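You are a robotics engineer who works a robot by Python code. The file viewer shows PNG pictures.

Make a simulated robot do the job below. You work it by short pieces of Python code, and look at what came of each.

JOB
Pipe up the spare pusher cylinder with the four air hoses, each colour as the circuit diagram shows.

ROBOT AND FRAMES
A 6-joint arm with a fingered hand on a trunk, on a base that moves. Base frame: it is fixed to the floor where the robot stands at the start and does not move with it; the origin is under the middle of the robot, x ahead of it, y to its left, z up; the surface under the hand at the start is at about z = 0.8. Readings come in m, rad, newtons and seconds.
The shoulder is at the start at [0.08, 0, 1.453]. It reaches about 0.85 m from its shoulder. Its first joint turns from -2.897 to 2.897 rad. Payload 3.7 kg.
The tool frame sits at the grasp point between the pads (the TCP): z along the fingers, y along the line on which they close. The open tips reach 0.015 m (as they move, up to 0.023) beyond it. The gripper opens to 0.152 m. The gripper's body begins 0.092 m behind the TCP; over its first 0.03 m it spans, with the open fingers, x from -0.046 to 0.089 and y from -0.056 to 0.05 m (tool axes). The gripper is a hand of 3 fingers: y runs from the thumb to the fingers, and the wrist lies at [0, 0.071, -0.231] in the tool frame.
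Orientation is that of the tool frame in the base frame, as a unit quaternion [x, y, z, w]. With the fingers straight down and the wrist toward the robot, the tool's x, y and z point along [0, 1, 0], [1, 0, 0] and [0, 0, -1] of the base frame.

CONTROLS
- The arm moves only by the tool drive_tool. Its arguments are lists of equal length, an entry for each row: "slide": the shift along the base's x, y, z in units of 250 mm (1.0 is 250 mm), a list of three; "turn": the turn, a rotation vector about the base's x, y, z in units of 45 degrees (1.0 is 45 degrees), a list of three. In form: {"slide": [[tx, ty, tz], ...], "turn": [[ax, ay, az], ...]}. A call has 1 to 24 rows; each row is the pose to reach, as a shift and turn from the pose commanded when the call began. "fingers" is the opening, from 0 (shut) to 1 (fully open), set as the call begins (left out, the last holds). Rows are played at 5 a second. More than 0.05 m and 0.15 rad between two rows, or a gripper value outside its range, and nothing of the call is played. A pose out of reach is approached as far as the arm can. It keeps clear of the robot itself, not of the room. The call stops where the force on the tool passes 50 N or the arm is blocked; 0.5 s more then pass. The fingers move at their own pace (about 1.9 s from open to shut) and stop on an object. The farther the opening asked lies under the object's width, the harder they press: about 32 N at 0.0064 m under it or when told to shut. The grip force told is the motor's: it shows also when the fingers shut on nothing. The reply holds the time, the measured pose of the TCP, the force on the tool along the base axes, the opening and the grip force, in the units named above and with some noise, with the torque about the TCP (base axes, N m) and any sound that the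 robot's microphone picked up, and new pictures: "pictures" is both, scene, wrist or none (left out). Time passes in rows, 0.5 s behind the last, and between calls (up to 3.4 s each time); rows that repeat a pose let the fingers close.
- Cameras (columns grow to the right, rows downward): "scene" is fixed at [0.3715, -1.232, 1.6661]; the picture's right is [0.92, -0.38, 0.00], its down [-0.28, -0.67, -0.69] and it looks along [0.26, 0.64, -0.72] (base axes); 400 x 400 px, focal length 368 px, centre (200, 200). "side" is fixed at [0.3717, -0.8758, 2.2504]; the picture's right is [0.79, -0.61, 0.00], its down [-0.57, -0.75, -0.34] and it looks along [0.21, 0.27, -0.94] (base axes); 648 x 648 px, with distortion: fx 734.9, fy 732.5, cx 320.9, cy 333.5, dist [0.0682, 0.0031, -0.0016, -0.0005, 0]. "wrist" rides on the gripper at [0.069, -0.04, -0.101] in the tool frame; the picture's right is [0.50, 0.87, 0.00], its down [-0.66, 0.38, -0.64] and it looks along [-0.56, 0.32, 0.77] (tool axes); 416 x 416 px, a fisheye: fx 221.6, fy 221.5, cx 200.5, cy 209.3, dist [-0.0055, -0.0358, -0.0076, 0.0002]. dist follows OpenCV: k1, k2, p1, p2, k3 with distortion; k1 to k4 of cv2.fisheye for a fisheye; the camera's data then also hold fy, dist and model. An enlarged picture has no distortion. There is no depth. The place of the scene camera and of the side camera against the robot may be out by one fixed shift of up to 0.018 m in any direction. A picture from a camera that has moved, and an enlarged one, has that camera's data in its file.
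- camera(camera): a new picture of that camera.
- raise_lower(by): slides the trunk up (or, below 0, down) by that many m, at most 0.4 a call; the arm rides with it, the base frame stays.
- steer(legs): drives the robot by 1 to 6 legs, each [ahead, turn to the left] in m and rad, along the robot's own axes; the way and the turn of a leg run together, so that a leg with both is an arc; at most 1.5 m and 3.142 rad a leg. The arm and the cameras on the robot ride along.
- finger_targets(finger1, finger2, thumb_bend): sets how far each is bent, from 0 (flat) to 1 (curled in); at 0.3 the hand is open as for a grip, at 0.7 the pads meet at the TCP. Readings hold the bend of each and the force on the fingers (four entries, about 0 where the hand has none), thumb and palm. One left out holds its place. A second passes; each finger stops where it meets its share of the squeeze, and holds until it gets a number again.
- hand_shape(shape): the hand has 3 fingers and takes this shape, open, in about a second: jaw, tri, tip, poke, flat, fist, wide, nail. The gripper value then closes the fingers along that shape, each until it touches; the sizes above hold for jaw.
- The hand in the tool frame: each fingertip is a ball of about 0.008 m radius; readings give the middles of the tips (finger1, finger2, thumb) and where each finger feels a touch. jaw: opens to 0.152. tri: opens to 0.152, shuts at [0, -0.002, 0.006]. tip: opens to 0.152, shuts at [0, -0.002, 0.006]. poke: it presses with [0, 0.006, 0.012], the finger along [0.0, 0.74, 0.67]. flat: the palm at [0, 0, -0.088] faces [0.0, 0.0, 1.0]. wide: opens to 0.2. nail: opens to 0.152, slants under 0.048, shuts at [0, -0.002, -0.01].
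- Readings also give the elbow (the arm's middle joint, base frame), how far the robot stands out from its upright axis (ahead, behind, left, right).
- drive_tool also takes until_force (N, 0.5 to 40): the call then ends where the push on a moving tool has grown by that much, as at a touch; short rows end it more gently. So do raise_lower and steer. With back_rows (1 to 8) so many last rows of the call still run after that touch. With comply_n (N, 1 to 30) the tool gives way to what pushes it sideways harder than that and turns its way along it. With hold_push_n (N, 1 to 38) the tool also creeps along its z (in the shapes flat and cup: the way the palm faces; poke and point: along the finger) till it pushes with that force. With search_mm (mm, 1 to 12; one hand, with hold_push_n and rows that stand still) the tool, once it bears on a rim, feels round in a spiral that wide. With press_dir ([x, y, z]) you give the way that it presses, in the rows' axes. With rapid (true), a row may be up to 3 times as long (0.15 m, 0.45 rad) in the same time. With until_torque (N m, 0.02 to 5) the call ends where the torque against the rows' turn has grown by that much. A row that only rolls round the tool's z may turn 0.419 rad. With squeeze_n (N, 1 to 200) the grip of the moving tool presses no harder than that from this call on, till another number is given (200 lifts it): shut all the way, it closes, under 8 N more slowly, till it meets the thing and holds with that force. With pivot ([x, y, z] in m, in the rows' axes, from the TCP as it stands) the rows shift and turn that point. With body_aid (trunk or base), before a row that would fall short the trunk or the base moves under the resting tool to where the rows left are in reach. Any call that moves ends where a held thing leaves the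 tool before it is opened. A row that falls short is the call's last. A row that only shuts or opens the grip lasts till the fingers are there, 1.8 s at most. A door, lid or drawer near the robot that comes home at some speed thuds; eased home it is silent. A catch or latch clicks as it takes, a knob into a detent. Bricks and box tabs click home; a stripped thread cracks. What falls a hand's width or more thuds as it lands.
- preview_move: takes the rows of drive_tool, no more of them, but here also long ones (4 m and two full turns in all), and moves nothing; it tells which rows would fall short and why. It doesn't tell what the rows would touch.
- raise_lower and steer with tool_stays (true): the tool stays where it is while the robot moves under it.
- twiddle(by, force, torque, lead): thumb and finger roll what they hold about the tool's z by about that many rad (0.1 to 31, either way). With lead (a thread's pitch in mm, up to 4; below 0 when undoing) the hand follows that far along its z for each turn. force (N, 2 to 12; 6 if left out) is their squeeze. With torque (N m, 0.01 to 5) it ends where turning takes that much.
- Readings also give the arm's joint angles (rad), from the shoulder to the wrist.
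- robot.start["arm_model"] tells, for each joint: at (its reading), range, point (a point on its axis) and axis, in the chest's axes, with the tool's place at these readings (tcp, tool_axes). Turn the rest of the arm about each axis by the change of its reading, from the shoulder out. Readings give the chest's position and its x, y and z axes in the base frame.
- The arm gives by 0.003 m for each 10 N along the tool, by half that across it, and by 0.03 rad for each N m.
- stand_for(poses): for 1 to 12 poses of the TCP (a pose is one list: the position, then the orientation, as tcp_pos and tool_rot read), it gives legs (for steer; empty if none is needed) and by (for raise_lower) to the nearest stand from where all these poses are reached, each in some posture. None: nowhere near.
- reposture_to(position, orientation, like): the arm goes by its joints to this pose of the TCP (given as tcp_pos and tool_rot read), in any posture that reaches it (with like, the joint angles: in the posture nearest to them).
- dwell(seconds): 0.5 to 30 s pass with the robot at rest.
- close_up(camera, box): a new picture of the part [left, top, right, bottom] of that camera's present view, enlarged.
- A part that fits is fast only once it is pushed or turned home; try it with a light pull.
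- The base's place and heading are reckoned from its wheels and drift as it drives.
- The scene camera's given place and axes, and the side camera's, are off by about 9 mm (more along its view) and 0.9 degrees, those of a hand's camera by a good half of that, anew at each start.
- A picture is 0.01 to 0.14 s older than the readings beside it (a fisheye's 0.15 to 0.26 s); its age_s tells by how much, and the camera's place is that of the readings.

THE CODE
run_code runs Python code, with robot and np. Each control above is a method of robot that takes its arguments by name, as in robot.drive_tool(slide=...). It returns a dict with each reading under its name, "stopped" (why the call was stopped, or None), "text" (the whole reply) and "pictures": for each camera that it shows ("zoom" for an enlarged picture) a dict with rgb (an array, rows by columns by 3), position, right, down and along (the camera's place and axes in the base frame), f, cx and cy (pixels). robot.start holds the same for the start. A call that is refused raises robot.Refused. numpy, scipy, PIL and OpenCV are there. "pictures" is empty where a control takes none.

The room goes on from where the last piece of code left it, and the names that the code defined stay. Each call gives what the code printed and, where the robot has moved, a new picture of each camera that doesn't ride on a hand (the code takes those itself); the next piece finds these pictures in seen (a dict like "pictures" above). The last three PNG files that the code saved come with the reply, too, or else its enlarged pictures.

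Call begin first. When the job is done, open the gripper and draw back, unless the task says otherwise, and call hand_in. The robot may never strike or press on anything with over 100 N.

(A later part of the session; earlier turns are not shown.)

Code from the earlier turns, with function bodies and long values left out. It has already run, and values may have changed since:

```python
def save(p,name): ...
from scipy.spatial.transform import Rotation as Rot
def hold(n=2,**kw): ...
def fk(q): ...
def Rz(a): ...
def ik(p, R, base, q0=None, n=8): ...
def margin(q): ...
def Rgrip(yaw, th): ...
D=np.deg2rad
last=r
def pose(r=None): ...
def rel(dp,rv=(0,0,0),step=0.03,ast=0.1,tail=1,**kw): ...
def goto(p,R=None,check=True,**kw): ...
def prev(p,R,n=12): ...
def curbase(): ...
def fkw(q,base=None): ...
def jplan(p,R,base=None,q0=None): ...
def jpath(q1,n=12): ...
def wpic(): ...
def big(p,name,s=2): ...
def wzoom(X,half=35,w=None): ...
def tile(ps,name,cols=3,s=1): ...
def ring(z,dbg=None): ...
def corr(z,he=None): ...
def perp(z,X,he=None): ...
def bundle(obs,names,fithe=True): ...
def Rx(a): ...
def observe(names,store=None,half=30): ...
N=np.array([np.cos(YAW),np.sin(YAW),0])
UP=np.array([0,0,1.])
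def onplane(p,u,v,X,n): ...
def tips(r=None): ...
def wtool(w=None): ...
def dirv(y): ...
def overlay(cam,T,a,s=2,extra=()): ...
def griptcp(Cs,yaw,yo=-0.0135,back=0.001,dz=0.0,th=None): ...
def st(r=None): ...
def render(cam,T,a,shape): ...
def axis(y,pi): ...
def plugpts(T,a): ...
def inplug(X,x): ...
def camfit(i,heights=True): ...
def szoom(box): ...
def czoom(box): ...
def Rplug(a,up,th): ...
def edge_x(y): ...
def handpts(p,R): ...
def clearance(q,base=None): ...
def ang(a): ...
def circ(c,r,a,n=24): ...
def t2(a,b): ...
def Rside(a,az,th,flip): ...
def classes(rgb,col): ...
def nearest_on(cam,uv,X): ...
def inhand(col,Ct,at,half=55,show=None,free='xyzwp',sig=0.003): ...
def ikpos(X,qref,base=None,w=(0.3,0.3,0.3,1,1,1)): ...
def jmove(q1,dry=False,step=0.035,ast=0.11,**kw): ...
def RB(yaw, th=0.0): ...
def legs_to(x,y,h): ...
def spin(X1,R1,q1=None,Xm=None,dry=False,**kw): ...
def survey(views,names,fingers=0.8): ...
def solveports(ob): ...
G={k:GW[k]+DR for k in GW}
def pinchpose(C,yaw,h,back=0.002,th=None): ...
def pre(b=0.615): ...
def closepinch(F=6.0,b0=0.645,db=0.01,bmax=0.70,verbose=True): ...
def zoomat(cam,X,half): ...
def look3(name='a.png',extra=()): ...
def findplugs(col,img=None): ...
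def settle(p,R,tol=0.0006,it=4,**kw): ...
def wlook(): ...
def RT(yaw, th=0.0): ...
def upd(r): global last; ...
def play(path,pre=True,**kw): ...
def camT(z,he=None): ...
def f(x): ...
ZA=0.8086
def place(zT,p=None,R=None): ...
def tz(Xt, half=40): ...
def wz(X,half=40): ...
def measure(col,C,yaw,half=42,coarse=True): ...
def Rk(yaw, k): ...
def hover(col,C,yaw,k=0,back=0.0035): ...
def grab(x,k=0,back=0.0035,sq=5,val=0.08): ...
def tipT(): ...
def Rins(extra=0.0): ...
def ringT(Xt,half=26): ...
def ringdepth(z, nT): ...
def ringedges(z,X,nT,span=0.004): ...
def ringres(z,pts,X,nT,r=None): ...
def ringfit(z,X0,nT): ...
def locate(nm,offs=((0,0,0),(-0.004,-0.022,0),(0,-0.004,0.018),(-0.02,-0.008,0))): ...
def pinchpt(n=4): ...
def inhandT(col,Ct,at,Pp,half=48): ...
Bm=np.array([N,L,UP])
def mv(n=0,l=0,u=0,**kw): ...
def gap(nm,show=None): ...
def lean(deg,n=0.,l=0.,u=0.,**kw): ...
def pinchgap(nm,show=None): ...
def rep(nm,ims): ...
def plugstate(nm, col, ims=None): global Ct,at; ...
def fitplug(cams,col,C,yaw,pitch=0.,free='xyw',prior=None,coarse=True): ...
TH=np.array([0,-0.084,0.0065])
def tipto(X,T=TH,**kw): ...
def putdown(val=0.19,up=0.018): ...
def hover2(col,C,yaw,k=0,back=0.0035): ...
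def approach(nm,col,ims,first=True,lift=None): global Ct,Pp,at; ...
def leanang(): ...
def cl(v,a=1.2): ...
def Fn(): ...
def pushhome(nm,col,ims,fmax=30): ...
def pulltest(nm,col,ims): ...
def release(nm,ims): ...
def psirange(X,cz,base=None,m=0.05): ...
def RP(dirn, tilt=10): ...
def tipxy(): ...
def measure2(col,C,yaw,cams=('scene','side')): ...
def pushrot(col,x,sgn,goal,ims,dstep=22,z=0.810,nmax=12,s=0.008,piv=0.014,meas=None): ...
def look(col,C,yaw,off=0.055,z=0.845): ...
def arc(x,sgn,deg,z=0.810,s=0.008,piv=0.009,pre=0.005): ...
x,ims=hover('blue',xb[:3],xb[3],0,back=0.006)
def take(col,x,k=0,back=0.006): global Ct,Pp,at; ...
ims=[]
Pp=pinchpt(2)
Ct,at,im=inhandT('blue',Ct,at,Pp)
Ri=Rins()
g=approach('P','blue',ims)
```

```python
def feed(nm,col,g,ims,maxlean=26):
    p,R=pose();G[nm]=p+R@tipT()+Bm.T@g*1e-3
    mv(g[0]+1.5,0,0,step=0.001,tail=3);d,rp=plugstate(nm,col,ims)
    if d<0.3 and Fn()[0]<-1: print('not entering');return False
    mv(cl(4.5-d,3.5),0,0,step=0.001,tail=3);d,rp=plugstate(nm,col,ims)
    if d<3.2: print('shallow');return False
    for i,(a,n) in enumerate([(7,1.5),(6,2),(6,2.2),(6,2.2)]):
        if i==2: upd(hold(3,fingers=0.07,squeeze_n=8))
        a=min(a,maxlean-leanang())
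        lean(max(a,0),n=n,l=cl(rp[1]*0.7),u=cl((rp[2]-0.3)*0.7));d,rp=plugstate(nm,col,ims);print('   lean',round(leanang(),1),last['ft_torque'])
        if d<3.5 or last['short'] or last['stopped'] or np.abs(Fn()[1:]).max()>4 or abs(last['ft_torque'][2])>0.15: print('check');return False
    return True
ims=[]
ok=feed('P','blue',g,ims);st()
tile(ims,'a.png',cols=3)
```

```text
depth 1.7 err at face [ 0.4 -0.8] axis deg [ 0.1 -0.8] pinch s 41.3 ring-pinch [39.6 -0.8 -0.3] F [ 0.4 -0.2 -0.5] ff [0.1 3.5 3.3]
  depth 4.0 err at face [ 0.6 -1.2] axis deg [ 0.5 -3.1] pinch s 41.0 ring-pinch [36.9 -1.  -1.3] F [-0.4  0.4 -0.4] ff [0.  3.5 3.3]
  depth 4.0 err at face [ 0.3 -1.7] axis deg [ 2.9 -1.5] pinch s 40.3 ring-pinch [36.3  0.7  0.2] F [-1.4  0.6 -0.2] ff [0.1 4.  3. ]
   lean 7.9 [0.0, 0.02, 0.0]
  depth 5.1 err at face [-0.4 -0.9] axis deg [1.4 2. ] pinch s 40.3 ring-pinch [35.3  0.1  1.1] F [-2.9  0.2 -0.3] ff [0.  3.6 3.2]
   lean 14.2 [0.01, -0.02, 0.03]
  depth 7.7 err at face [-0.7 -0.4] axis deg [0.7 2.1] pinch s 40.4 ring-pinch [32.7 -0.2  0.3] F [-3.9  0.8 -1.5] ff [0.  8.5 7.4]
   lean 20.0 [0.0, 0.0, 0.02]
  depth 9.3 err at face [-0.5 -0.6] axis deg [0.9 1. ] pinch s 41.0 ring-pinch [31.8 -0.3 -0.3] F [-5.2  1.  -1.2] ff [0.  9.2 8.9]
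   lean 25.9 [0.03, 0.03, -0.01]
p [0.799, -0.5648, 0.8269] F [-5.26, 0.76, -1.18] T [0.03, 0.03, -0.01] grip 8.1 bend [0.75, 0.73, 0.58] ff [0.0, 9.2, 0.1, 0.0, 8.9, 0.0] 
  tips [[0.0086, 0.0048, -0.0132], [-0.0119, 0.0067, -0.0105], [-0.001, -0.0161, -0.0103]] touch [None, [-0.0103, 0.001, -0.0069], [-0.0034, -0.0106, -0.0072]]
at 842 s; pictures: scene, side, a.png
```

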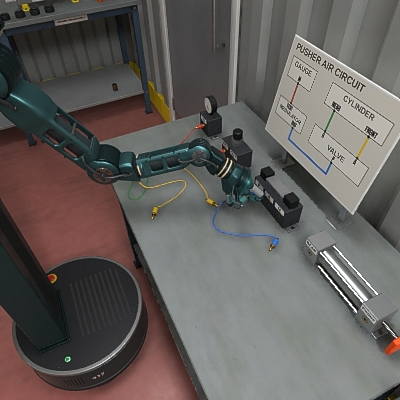

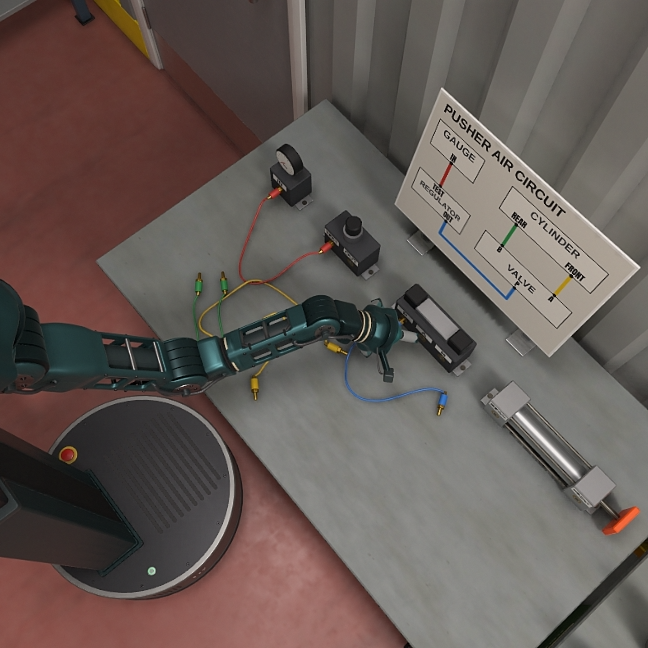

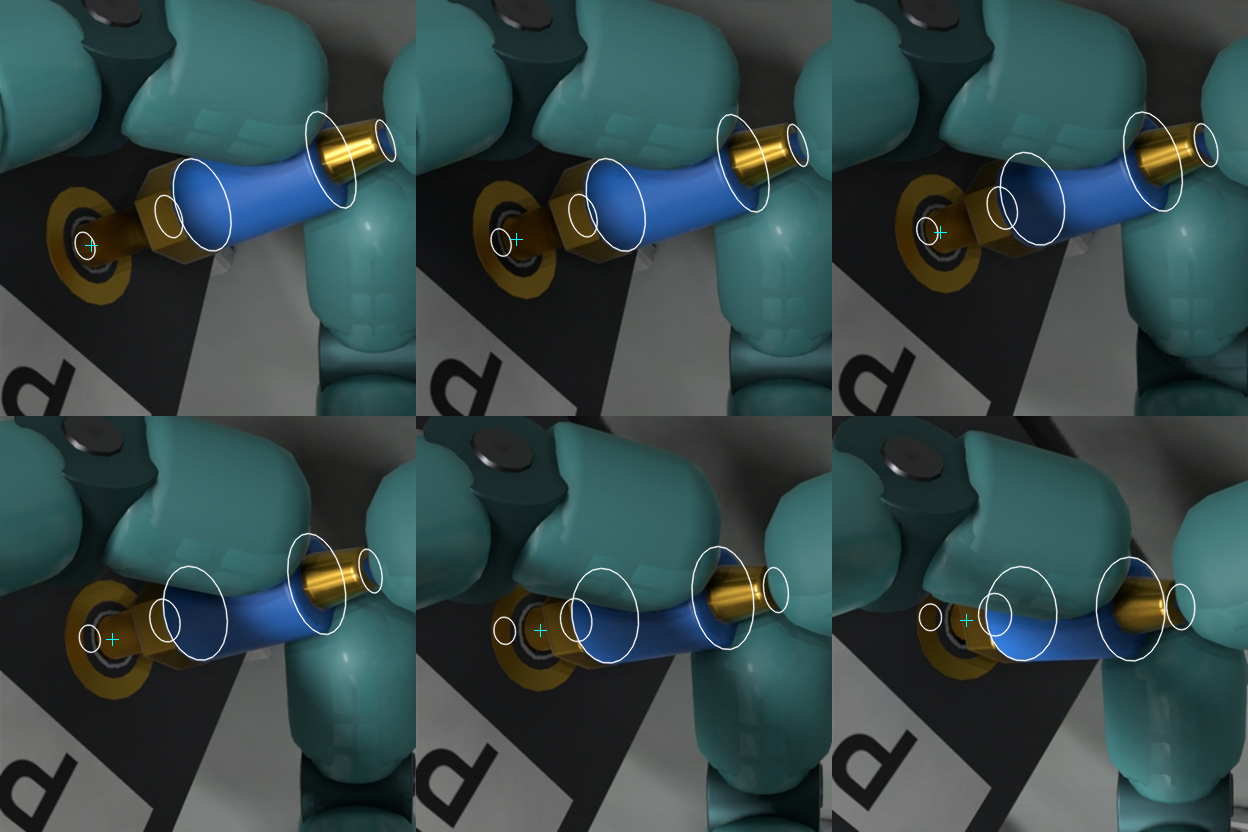

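```python
def pulltest(nm,col,ims):
    mv(1.2,step=0.0006,tail=2);print('bottom',np.round(Fn(),1),last['tcp_pos']);p0=np.array(last['tcp_pos'])
    mv(-6,step=0.0015,tail=2)
    for i in range(8):
        mv(-1.6,step=0.0008,tail=3);F=Fn();print(np.round(F,1),last['tcp_pos'])
        if F[0]>2.6 or (p0-last['tcp_pos'])@N>0.007: break
    plugstate(nm,col,ims);return F[0]>2.6
ims=[]
snap=pushhome('P','blue',ims)
if snap: print(pulltest('P','blue',ims))
tile(ims+[zoomat('scene',G['P']-N*0.03+[0,0,0.01],22)],'a.png',cols=3)
```

```text
[-7.4  1.2 -0. ] Tz 0.04 [0.799, -0.5648, 0.8268] [ 0.6 12.7 12.1]
[-11.9   2.2  -0.3] Tz 0.03 [0.7995, -0.565, 0.8265] [ 0.6 13.7 12.8]
[-14.1   1.6  -0.3] Tz 0.04 [0.8006, -0.5641, 0.8279] [ 0.8 14.1 13.9]
[-15.6   1.6  -0.6] Tz 0.01 [0.802, -0.5656, 0.8281] [ 3.9 19.9 21.2]
[-17.2   1.3  -0.2] Tz 0.03 [0.8023, -0.5656, 0.8278] [ 4.3 20.3 21.8]
[-19.2   1.    0. ] Tz 0.02 [0.8033, -0.5648, 0.827] [ 4.8 20.8 22.5]
[-20.9   1.5   0.6] Tz 0.02 [0.8037, -0.5649, 0.8268] [ 5.6 22.  22.8]
[-23.3   1.7   0.8] Tz 0.01 [0.8036, -0.5653, 0.8265] [ 6.4 22.7 23.7]
[-24.9   2.1   1.1] Tz 0.01 [0.8038, -0.5653, 0.8264] [ 7.1 23.4 24. ]
[-28.7   3.2   1.3] Tz 0.03 [0.8049, -0.5647, 0.8276] [ 8.9 25.1 24.9]
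[-29.8   2.7   1.5] Tz -0.02 [0.8051, -0.5646, 0.8277] [ 9.  25.2 25.5]
  >> heard: snap
[-27.2   3.1   1.8] Tz -0.02 [0.8083, -0.5646, 0.8281] [10.4 24.3 25.1]
  depth 15.5 err at face [ 1.5 -1.8] axis deg [ 5.7 -4.6] pinch s 39.5 ring-pinch [23.8 -0.3 -0.4] F [-27.2   3.1   1.8] ff [10.4 24.3 25.1]
bottom [-29.3   4.1   1.9] [0.8084, -0.5647, 0.828]
[-14.5   2.5   1.3] [0.8078, -0.5645, 0.8284]
[-12.2   2.3   1.4] [0.8068, -0.5641, 0.8281]
[-8.2  1.1  0.4] [0.8064, -0.5639, 0.8284]
[-6.1  0.9  1.3] [0.8063, -0.5639, 0.8283]
[-4.4  0.4  1. ] [0.8069, -0.5644, 0.8288]
[-1.8  0.3 -0.2] [0.8064, -0.5642, 0.8292]
[-2.5  1.   1.2] [0.8035, -0.5647, 0.8269]
[-4.5  0.3  1.7] [0.802, -0.5651, 0.8277]
  depth 13.4 err at face [-0.4 -0.4] axis deg [-0.9 -0.5] pinch s 43.5 ring-pinch [30.1 -0.9 -0.7] F [-4.5  0.3  1.7] ff [0.1 1.4 4.3]
False
at 869 s; pictures: scene, side, a.png
```

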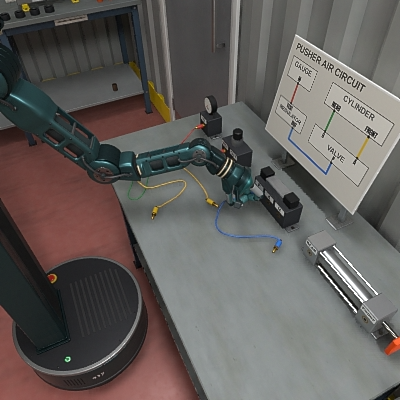

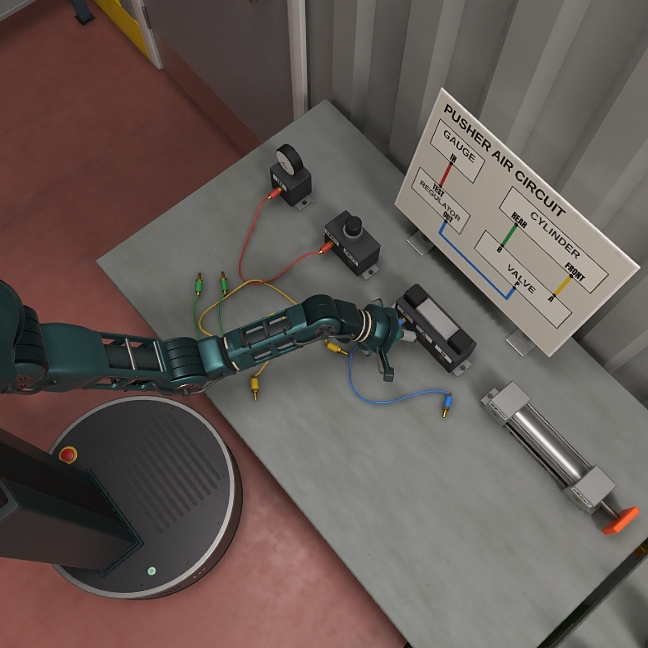

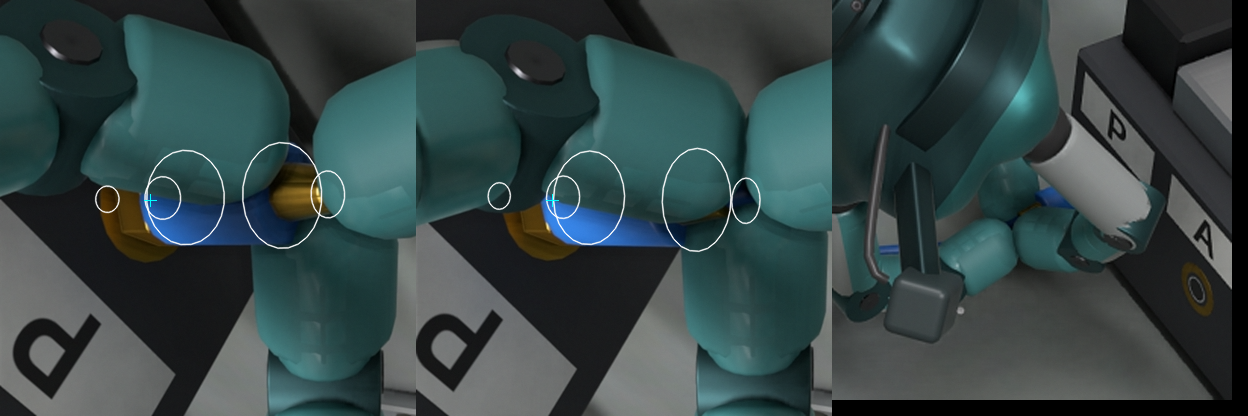

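```python
def release(nm,ims):
    upd(hold(4,fingers=0.22,squeeze_n=5));print(np.round(Fn(),1),last['finger forces'])
    mv(-3,0,2,step=0.002,tail=0)
    r=mv(-4,0,28,step=0.004,tail=1,until_force=3);print(np.round(Fn(),1),last['finger forces'])
    if r['stopped']: return
    r=mv(-25,0,30,step=0.008,tail=2,until_force=3);st()
    ims.append(wpic());ims.append(zoomat('scene',G[nm]-N*0.02,25))
ims=[]
release('P',ims)
tile(ims,'a.png',cols=3)
for c in ('blue','yellow','green'): print(c,findplugs(c))
```

```text
[-0.5  0.   0.2] [0.0, 0.0, 0.0, 0.0, 0.0, 0.1]
[0.7 0.2 0.3] [0.0, 0.1, 0.0, 0.0, 0.0, 0.0]
p [0.7717, -0.565, 0.8894] F [0.01, 0.32, -0.21] T [0.03, -0.01, -0.02] grip 0.1 bend [0.67, 0.67, 0.53] ff [0.0, 0.1, 0.0, 0.1, 0.1, 0.0] 
  tips [[0.0212, 0.0123, -0.0097], [-0.022, 0.0115, -0.0101], [-0.0003, -0.025, -0.0103]] touch None
blue [array([ 0.8332, -0.5556,  0.8086]), array([ 0.8047, -0.7432,  0.8086])]
yellow [array([ 0.6941, -0.514 ,  0.8086]), array([ 0.5214, -0.4785,  0.8086])]
green []
at 876 s; pictures: scene, side, a.png
```

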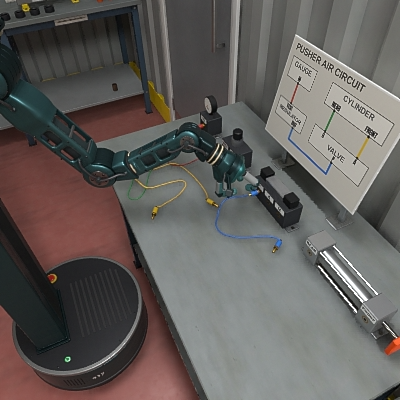

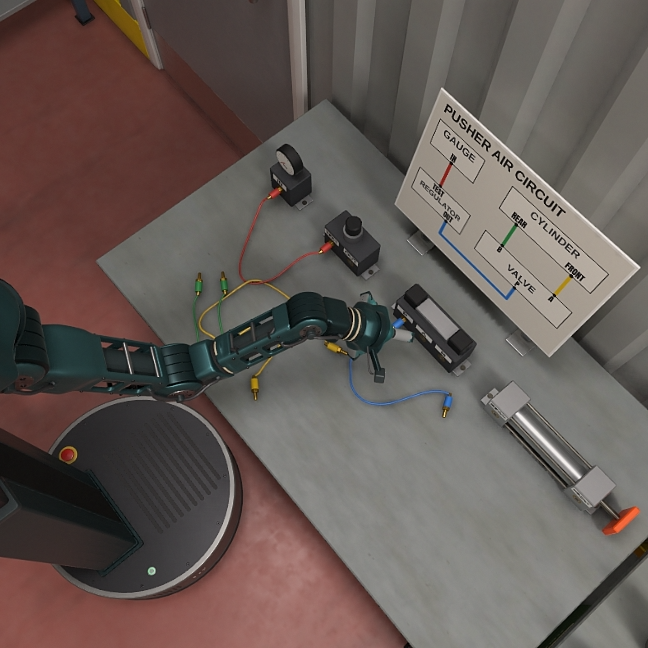

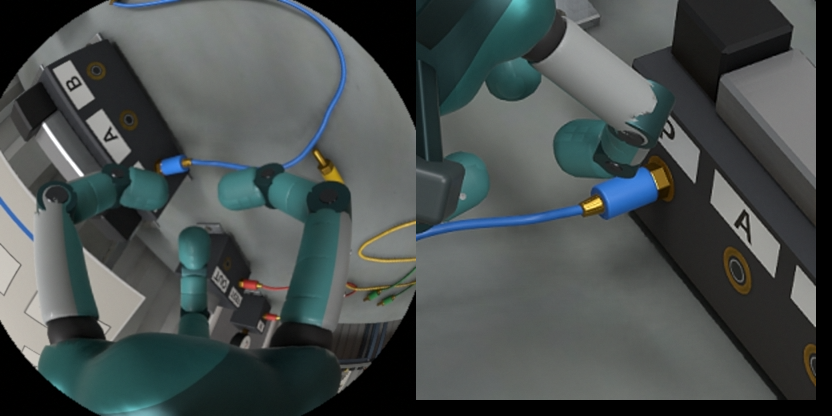

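```python
goto([0.70,-0.50,0.92],RB(D(20),D(12)),check=False,tail=0)
Rp=RP(-20,4)
q=jplan([0.60,-0.30,0.90],Rp);print(q)
goto([0.60,-0.30,0.90],Rp,tail=3,fingers=1.0);upd(robot.dwell(seconds=0.5))
w=wpic();save(wz(np.array([0.56,-0.30,0.805]),110),'a.png')
tile([w,wz(np.array([0.585,-0.285,0.805]),45),wz(np.array([0.52,-0.34,0.805]),45),wz(np.array([0.64,-0.32,0.805]),45)],'b.png',cols=2)
```

```text
[-0.2179  0.2719  0.      2.1498 -0.3532 -1.8631 -2.743 ]
at 880 s; pictures: scene, side, a.png, b.png
```

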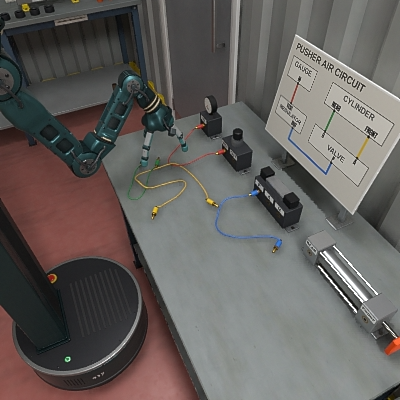

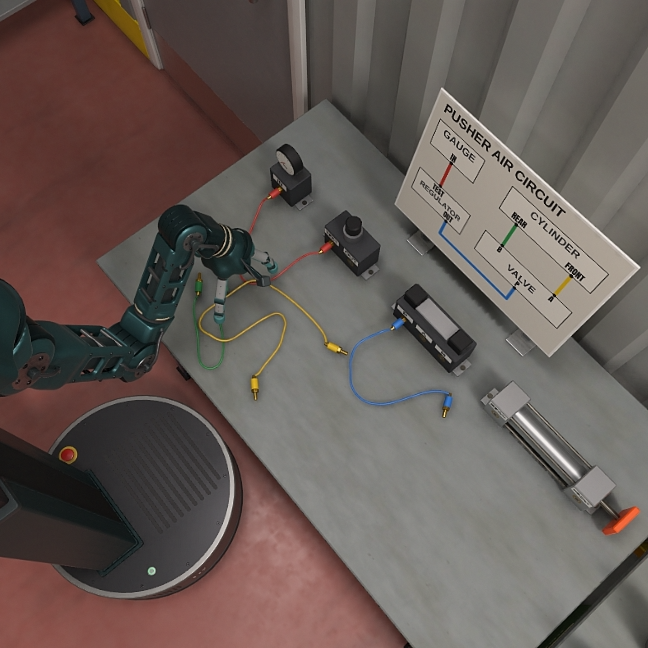

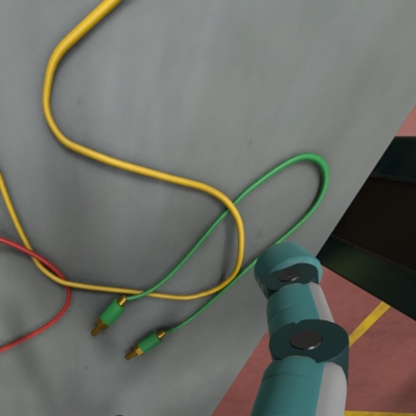

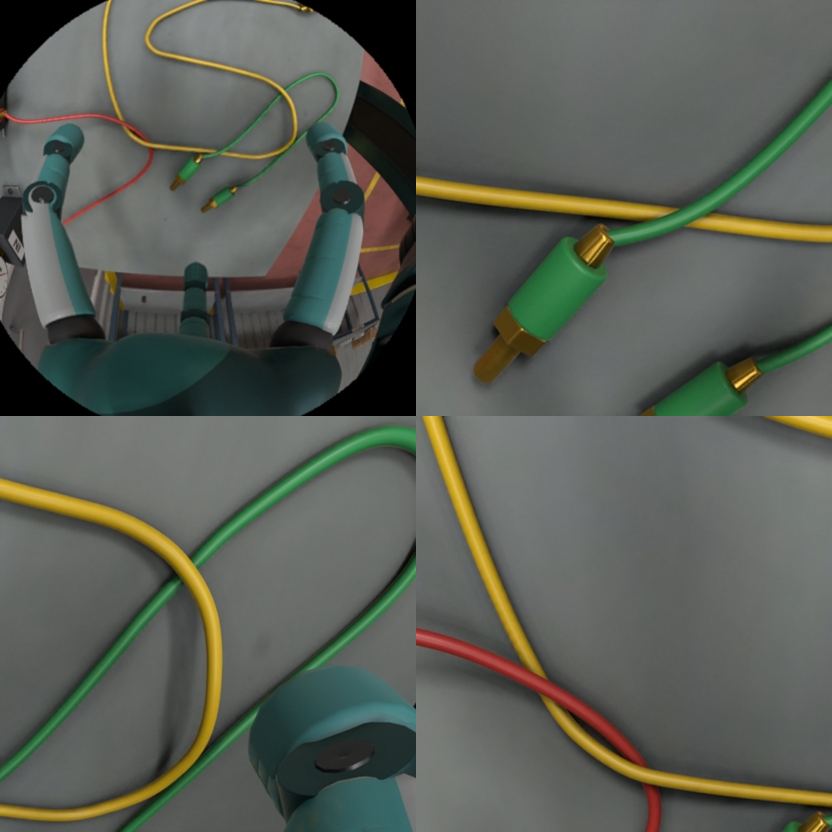

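```python
def RL(yaw,th,k): return Rz(yaw)@Rot.from_rotvec([0,-th,0]).as_matrix()@Rk(0,k)
b=list(curbase());b[3]=1.47
print('grab',[ (q.round(2),clearance(q)) for q in ik([0.529,-0.467,0.80],Rk(D(-123),2),curbase(),n=10)])
print('grab k1',[ (q.round(2),clearance(q)) for q in ik([0.529,-0.467,0.80],Rk(D(-123),1),curbase(),n=10)])
for X,th in [((0.66,-0.36,1.15),50),((0.66,-0.36,1.15),70),((0.66,-0.33,1.35),70),((0.66,-0.33,1.35),90),((0.66,-0.33,1.6),90),((0.66,-0.33,1.8),90),((0.66,-0.33,1.8),110)]:
    s=ik(X,RL(0,D(th),2),b,n=12);print(X,th,[(q.round(2).tolist(),round(margin(q),2)) for q in s])
```

```text
grab [(array([ 0.19, -0.05,  0.  ,  2.11, -0.55, -1.6 , -2.35]), (np.float64(-0.016), np.float64(0.117)))]
grab k1 [(array([ 0.6 ,  0.06,  0.  ,  1.99,  0.76, -1.93,  1.89]), (np.float64(-0.016), np.float64(0.117)))]
(0.66, -0.36, 1.15) 50 [([0.29, -0.07, 0.0, 2.35, 0.9, -1.25, 1.73], np.float64(0.22))]
(0.66, -0.36, 1.15) 70 [([0.33, -0.25, 0.0, 2.2, -1.82, 0.93, -2.07], np.float64(0.03)), ([0.33, -0.25, 0.0, 2.2, 1.32, -0.93, 1.07], np.float64(0.36))]
(0.66, -0.33, 1.35) 70 []
(0.66, -0.33, 1.35) 90 [([0.18, -0.07, 0.0, 2.56, -2.04, 0.85, -1.76], np.float64(0.0)), ([0.18, -0.07, 0.0, 2.56, 1.1, -0.85, 1.38], np.float64(0.0))]
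(0.66, -0.33, 1.6) 90 []
(0.66, -0.33, 1.8) 90 [([0.18, 1.67, 0.0, 2.15, 0.74, -1.75, 2.46], np.float64(0.26))]
(0.66, -0.33, 1.8) 110 [([0.17, 1.42, 0.0, 2.33, 0.7, -1.41, 2.2], np.float64(0.24))]
at 880 s; pictures: none, as the robot has not moved
```

```python
for k in (1,0):
  for cz in (1.28,1.47):
    b[3]=cz
    for X,th in [((0.70,-0.36,1.10),50),((0.72,-0.33,1.30),70),((0.72,-0.33,1.5),90),((0.70,-0.33,1.65),90),((0.68,-0.33,1.8),100)]:
        s=ik(X,RL(0,D(th),k),b,n=10);print(k,cz,X,th,[(q.round(2).tolist(),round(margin(q),2)) for q in s if q[5]<0])
print(fkw(np.array(last['joint angles']))[2])
```

```text
1 1.28 (0.7, -0.36, 1.1) 50 []
1 1.28 (0.72, -0.33, 1.3) 70 []
1 1.28 (0.72, -0.33, 1.5) 90 []
1 1.28 (0.7, -0.33, 1.65) 90 []
1 1.28 (0.68, -0.33, 1.8) 100 []
1 1.47 (0.7, -0.36, 1.1) 50 []
1 1.47 (0.72, -0.33, 1.3) 70 []
1 1.47 (0.72, -0.33, 1.5) 90 []
1 1.47 (0.7, -0.33, 1.65) 90 []
1 1.47 (0.68, -0.33, 1.8) 100 []
0 1.28 (0.7, -0.36, 1.1) 50 [([-0.2, 0.4, 0.0, 2.45, -0.81, -1.63, -2.18], np.float64(0.11))]
0 1.28 (0.72, -0.33, 1.3) 70 [([-0.31, 0.85, 0.0, 2.45, -0.94, -1.63, -2.32], np.float64(0.12))]
0 1.28 (0.72, -0.33, 1.5) 90 [([-0.32, 1.26, 0.0, 2.26, -0.91, -1.47, -2.3], np.float64(0.3))]
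0 1.28 (0.7, -0.33, 1.65) 90 [([-0.34, 1.71, 0.0, 1.87, -0.93, -1.5, -2.36], np.float64(0.45))]
0 1.28 (0.68, -0.33, 1.8) 100 [([-0.36, 2.04, 0.0, 1.41, -0.96, -1.27, -2.15], np.float64(0.13))]
0 1.47 (0.7, -0.36, 1.1) 50 [([-0.2, -0.03, 0.0, 2.09, -0.95, -1.1, -1.56], np.float64(0.48))]
0 1.47 (0.72, -0.33, 1.3) 70 [([-0.31, 0.2, 0.0, 2.37, -1.03, -1.21, -1.71], np.float64(0.19))]
0 1.47 (0.72, -0.33, 1.5) 90 [([-0.32, 0.59, 0.0, 2.49, -1.0, -1.21, -1.93], np.float64(0.08))]
0 1.47 (0.7, -0.33, 1.65) 90 [([-0.34, 1.14, 0.0, 2.41, -0.93, -1.48, -2.33], np.float64(0.16))]
0 1.47 (0.68, -0.33, 1.8) 100 [([-0.36, 1.5, 0.0, 2.16, -0.92, -1.4, -2.33], np.float64(0.4))]
[array([ 0.2345, -0.3615,  1.3788]), array([ 0.2344, -0.3615,  1.2806]), array([ 0.3589, -0.33  ,  0.9624]), array([ 0.4379, -0.3099,  1.0025]), array([ 0.5513, -0.2813,  1.1366]), array([ 0.5899, -0.2952,  1.0799])]
at 880 s; pictures: none, as the robot has not moved
```

```python
goto([0.58,-0.42,0.88],Rgrip(D(45),0),check=False,tail=0,fingers=0.3);upd(hold(3))
x,ims=hover('yellow',np.array([0.5214,-0.4785,ZA]),D(-123),2,back=0.006)
tile(ims+[wpic()],'a.png',cols=3)
```

```text
[ 0.519  -0.4785  0.8086 -2.1332  0.    ] -122.2
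[ 0.5182 -0.4784  0.8086 -2.1366  0.    ] -122.4
at 887 s; pictures: scene, side, a.png
```

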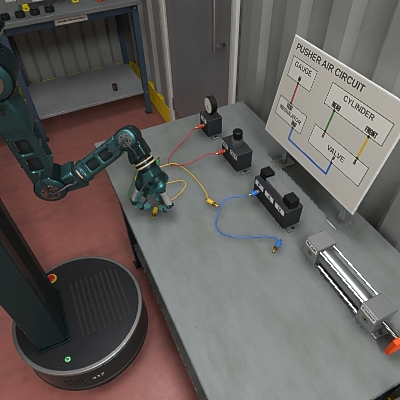

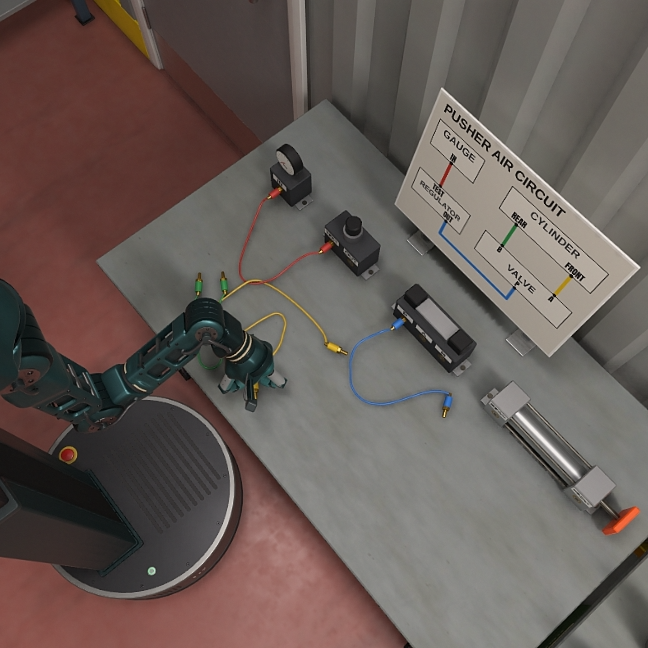

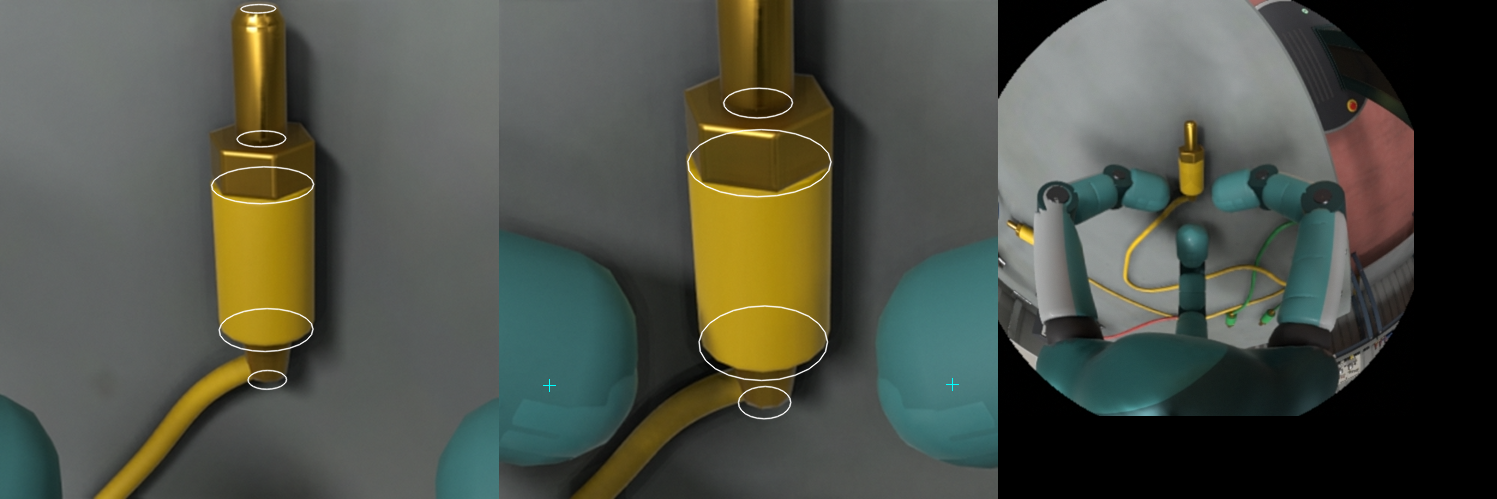

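```python
im=take('yellow',x,2,back=0.005)
tile([im,wpic()],'a.png',cols=3)
for ps in (40,45,50,55):
    q=jplan([0.585,-0.575,0.80],Rgrip(D(ps),0));print(ps,q,None if q is None else margin(q))
```

```text
STOPPED: stopped in row 5: the force on the tool changed by as much as was asked; the commanded pos
p [0.5261, -0.4664, 0.7979] F [0.8, -0.8, -0.1] T [0.02, -0.04, 0.02] grip 0.0 bend [0.68, 0.68, 0.54] ff [0.2, 0.0, 0.0, 0.0, 0.2, 0.0] 
  tips [[0.0196, 0.0105, -0.0101], [-0.0195, 0.0107, -0.0103], [0.0002, -0.0228, -0.0103]] touch None
p [0.5262, -0.467, 0.797] F [0.55, -0.34, 2.34] T [-0.05, -0.03, -0.02] grip 5.3 bend [0.72, 0.73, 0.58] ff [4.2, 1.5, 0.0, 0.0, 5.9, 0.0] 
  tips [[0.0129, 0.0089, -0.0115], [-0.0127, 0.007, -0.0104], [-0.0002, -0.0157, -0.0107]] touch [[0.0097, 0.0031, -0.0098], [-0.0059, 0.0029, -0.011], [0.0018, -0.0129, -0.0086]]
p [0.5254, -0.4656, 0.8031] F [-0.4, -0.7, 0.5] T [0.01, 0.0, 0.04] grip 3.4 bend [0.72, 0.73, 0.58] ff [3.0, 1.2, 0.0, 0.0, 3.1, 0.1] 
  tips [[0.0129, 0.0075, -0.0095], [-0.0127, 0.007, -0.0104], [0.0002, -0.0166, -0.0094]] touch [[0.0104, 0.0024, -0.0101], [-0.006, 0.0024, -0.0117], [0.0031, -0.0105, -0.0098]]
p [0.5252, -0.4659, 0.8252] F [-0.7, 0.5, -0.2] T [0.01, 0.01, -0.02] grip 3.7 bend [0.72, 0.73, 0.58] ff [3.1, 1.1, 0.1, 0.0, 3.0, 0.0] 
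  tips [[0.0129, 0.0075, -0.0095], [-0.0127, 0.007, -0.0104], [0.0002, -0.0166, -0.0094]] touch [[0.0105, 0.0026, -0.0103], [-0.0065, 0.0031, -0.011], [0.0027, -0.0104, -0.0105]]
pinch at s=37.5 mm, off-axis [-0.09 -0.21 -0.04]
in hand [  0.1054 -34.3142]
40 [ 0.5131  0.1714  0.      1.8414 -0.2534 -1.3599 -2.7812] 0.22076807199671045
45 [ 0.53    0.1656  0.      1.8492 -0.188  -1.3413 -2.8758] 0.12618342430568097
50 [ 0.5476  0.1616  0.      1.8547 -0.1203 -1.3282 -2.9722] 0.029801482085289877
55 None None
at 895 s; pictures: scene, side, a.png
```

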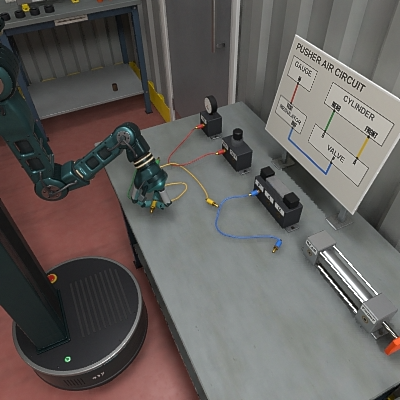

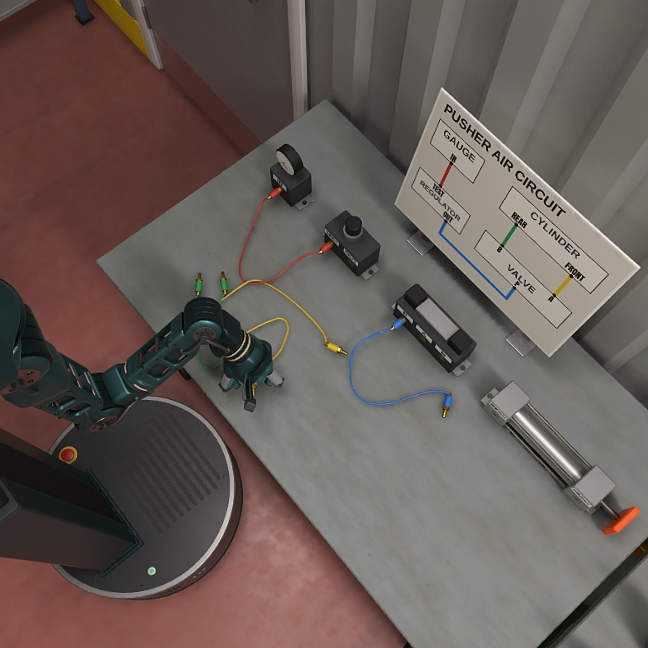

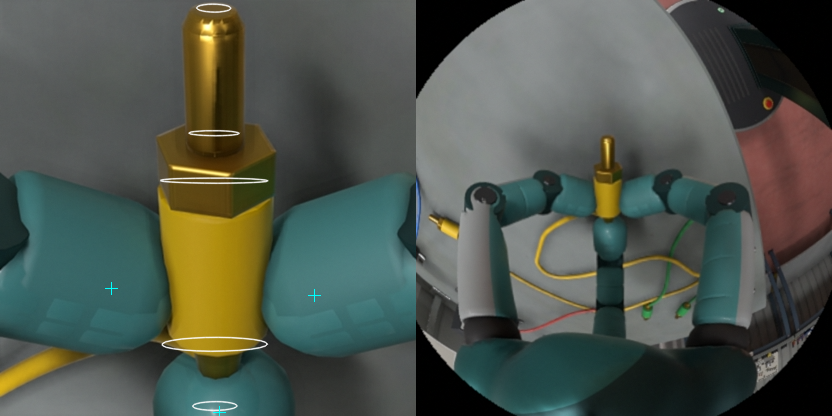

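```python
at=Rk(0,2).T@np.array([1,0,0.]);Ct=Pp+at*0.006
goto([0.58,-0.585,0.825],Rgrip(D(45),0),check=False,step=0.008,ast=0.04,tail=1)
C,yw=putdown(up=0.04)
Rp=RP(-65)
for X in ([0.57,-0.62,0.81],[0.61,-0.66,0.845]):
    q=jplan(np.array(X)-Rp@TH,Rp);print(q,margin(q),clearance(q))
goto(np.r_[(C+dirv(D(-65))*0.055)[:2],0.85]-Rp@TH,Rp,check=False,fingers=1.0,tail=6)
xy1,im=look('yellow',C,yw)
tile([im,wpic()],'a.png')
```

```text
STOPPED: stopped in row 4: the force on the tool changed by as much as was asked; the commanded pos
[ 0.5318  0.174   0.      2.0007 -0.3049 -1.7319 -2.6246] 0.2752238979240509 (np.float64(0.015), np.float64(0.115))
[ 0.5733  0.3643  0.      1.8592 -0.2889 -1.7687 -2.6717] 0.23842156408768078 (np.float64(0.05), np.float64(0.111))
look [ 0.576  -0.5983] -106.9
at 910 s; pictures: scene, side, a.png
```

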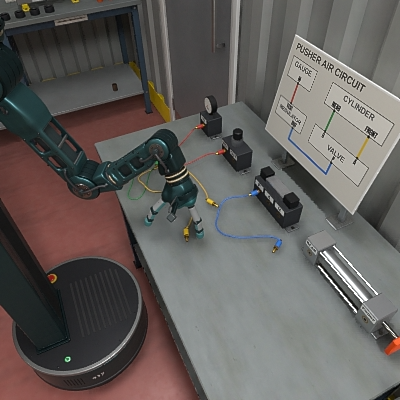

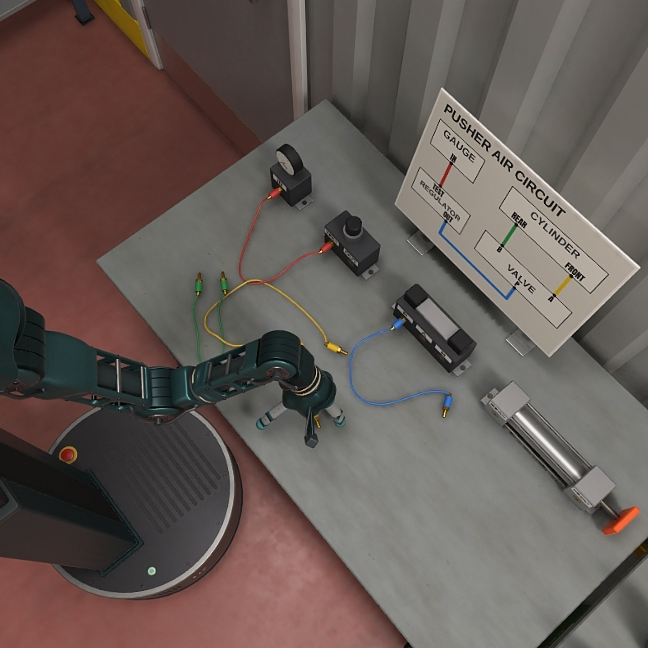

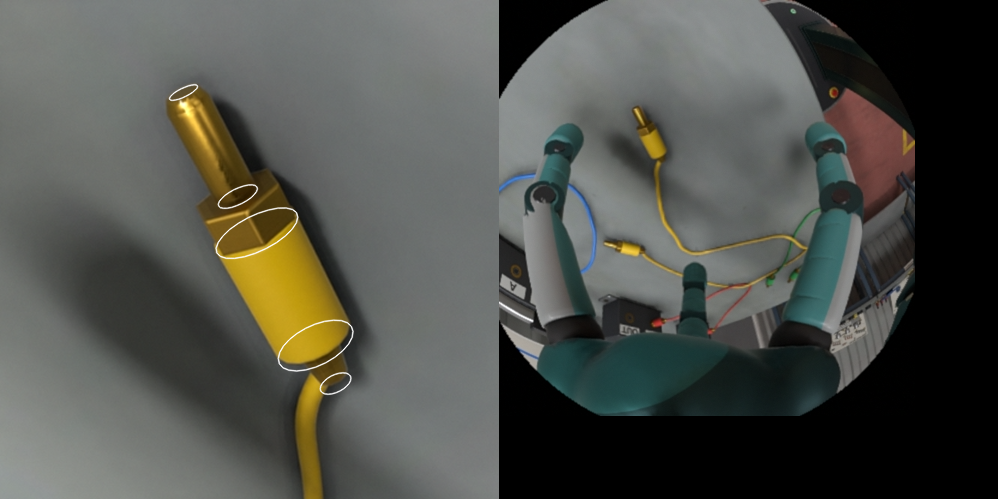

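```python
ims=[]
def turnto(col,x,goal,sgn,ims,off=0.045,tol=8,nmax=6):
    for i in range(nmax):
        rem=((goal-np.rad2deg(x[3]))*sgn+40)%360-40
        if rem<tol: break
        o=arc(x,sgn,min(50,rem*1.1+2))
        if o is None: print('arc stopped');break
        x,im=look(col,*o,off=off);ims.append(im)
    return x
xy1=turnto('yellow',xy1,-45,1,ims)
tile(ims+[wpic()],'a.png')
```

```text
look [ 0.5935 -0.5991] -83.3
look [ 0.6086 -0.595 ] -69.9
look [ 0.6175 -0.5913] -63.3
look [ 0.624  -0.5891] -61.3
look [ 0.6299 -0.5848] -58.1
look [ 0.6362 -0.5831] -56.2
at 953 s; pictures: scene, side, a.png
```

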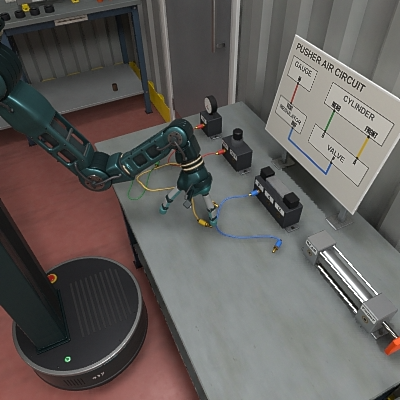

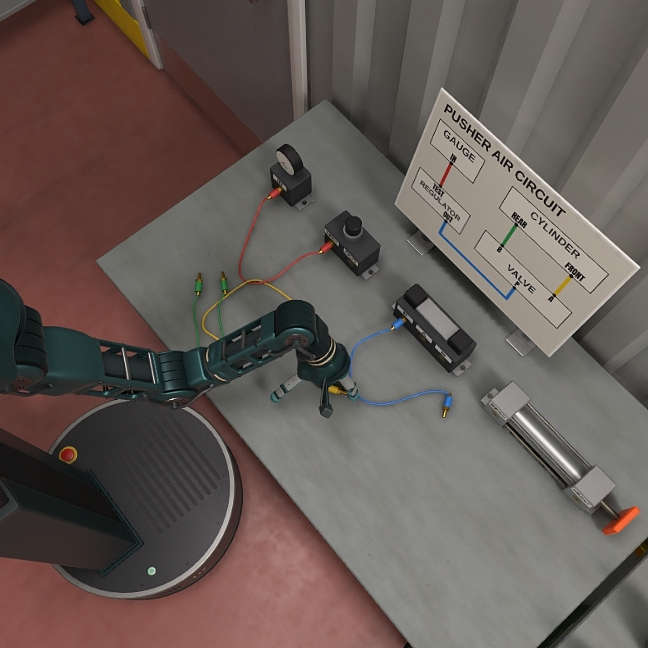

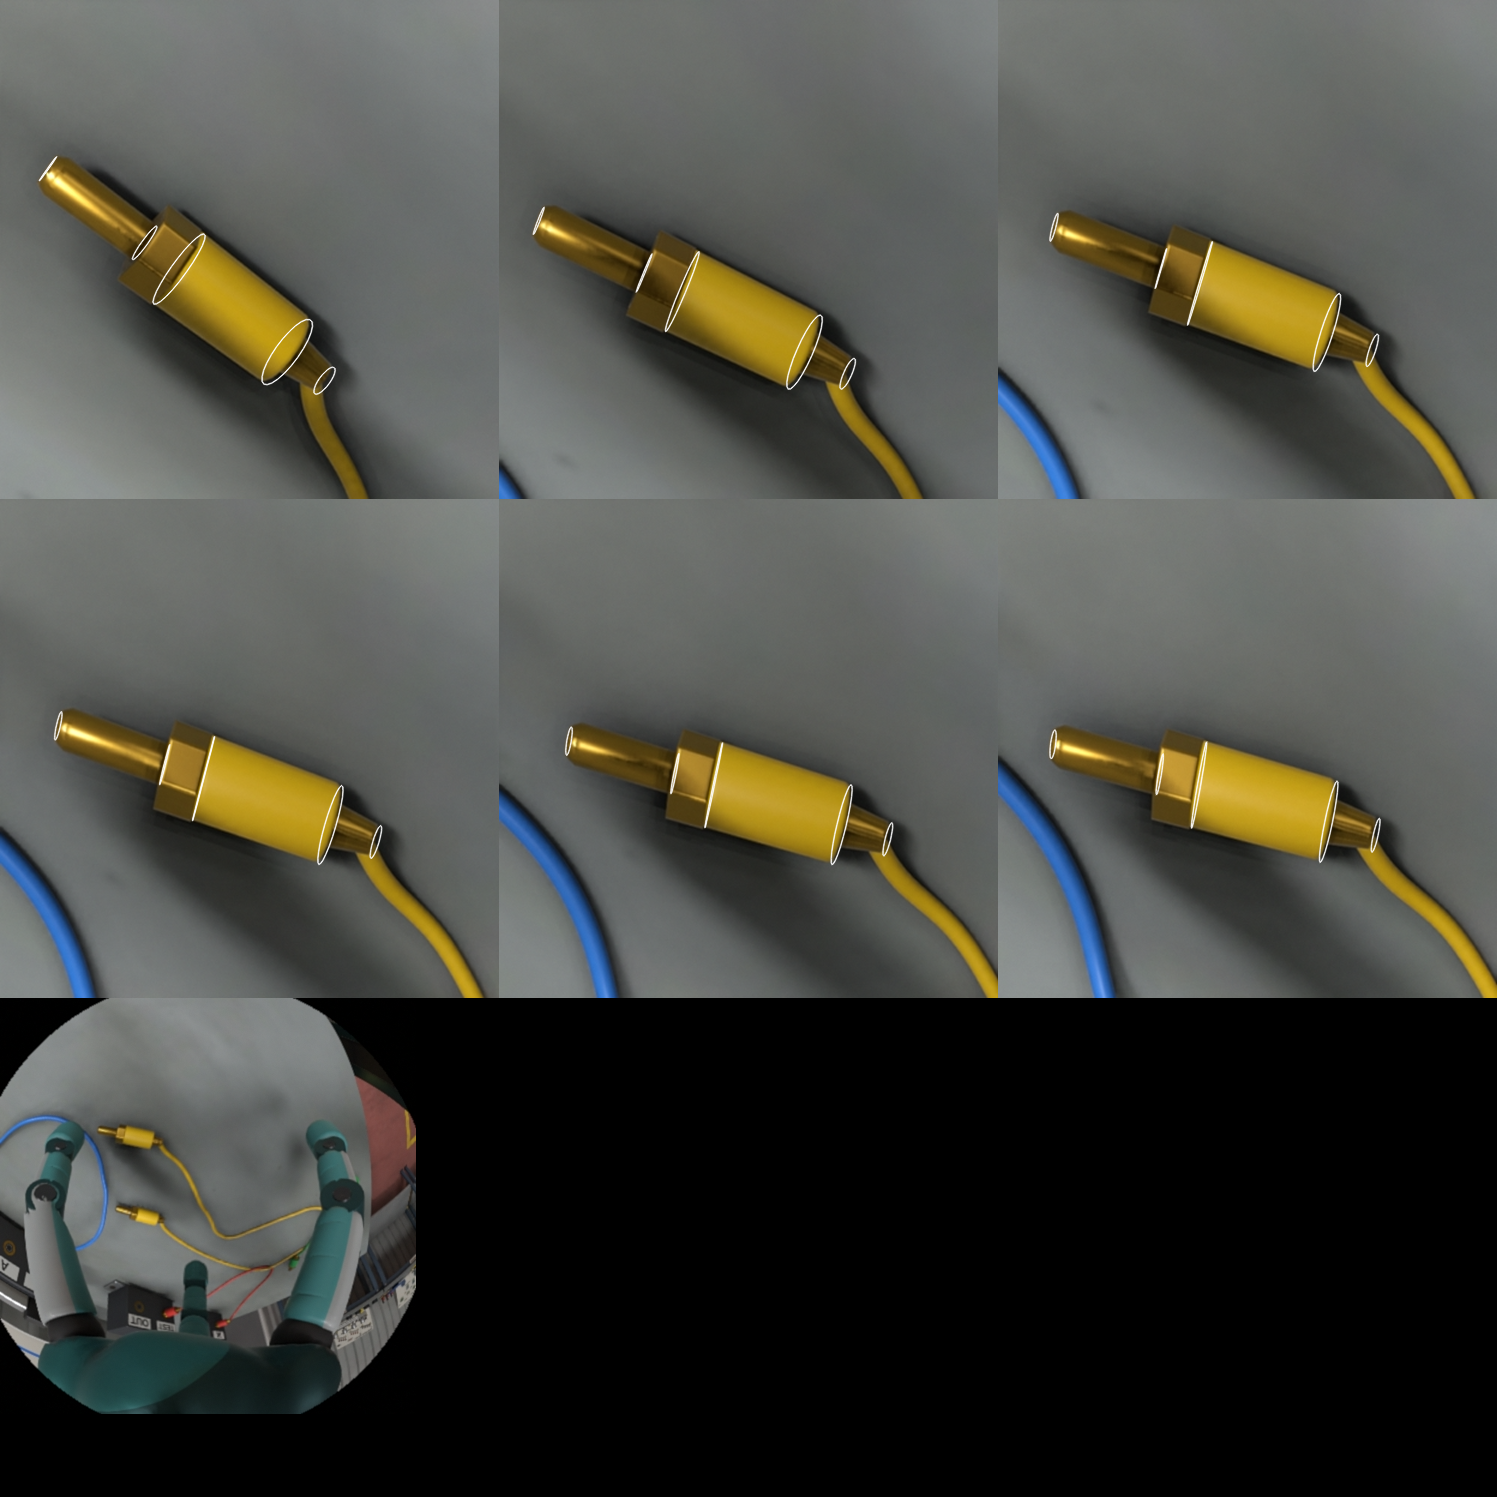

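```python
for z in (0.80,0.83,0.865):
    q=jplan(np.r_[(xy1[:3]-dirv(xy1[3])*0.014)[:2],z],RB(xy1[3]));print(z,None if q is None else (q.round(2),round(margin(q),2)))
def hover(col,C,yaw,k=0,back=0.006,hs=(0.85,0.815)):
    ims=[];x=np.r_[C[:2],ZA,yaw,0]
    for h,co in zip(hs,(True,False)):
        pt=x[:3]-dirv(x[3])*(back+0.0078);pt[2]=h
        r=goto(pt,Rk(x[3],k),check=False,tail=2,step=0.015 if co else 0.008,fingers=0.3 if co else 0.19);upd(robot.dwell(seconds=0.5))
        if r['stopped'] or r['short']: return None,ims
        x,im=measure(col,x[:3],x[3],coarse=co,half=46);ims.append(im);print(x,round(np.rad2deg(x[3]),1))
    return x,ims
```

```text
0.8 (array([ 0.36,  0.48,  0.  ,  1.36, -0.73, -1.86, -1.65]), np.float64(0.15))
0.83 (array([ 0.36,  0.5 ,  0.  ,  1.45, -0.75, -1.93, -1.73]), np.float64(0.07))
0.865 None
at 953 s; pictures: none, as the robot has not moved
```

```python
upd(robot.raise_lower(by=0.08));print(curbase())
for z in (0.80,0.83,0.865):
    q=jplan(np.r_[(xy1[:3]-dirv(xy1[3])*0.014)[:2],z],RB(xy1[3]));print(z,None if q is None else (q.round(2),round(margin(q),2)))
goto([0.62,-0.57,0.865],RB(D(-25)),check=False,fingers=0.3,tail=3)
x,ims=hover('yellow',xy1[:3],xy1[3],0)
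tile(ims+[wpic()],'a.png',cols=3)
```

```text
(0.1544, -0.3636, np.float64(0.03180517923051849), 1.359)
0.8 (array([ 0.36,  0.48,  0.  ,  1.06, -0.69, -1.63, -1.46]), np.float64(0.38))
0.83 (array([ 0.36,  0.47,  0.  ,  1.19, -0.7 , -1.72, -1.54]), np.float64(0.28))
0.865 (array([ 0.36,  0.47,  0.  ,  1.32, -0.72, -1.82, -1.62]), np.float64(0.19))
[ 0.6351 -0.5819  0.8086 -0.9915  0.    ] -56.8
[ 0.6346 -0.5807  0.8086 -0.9842  0.    ] -56.4
at 961 s; pictures: scene, side, a.png
```

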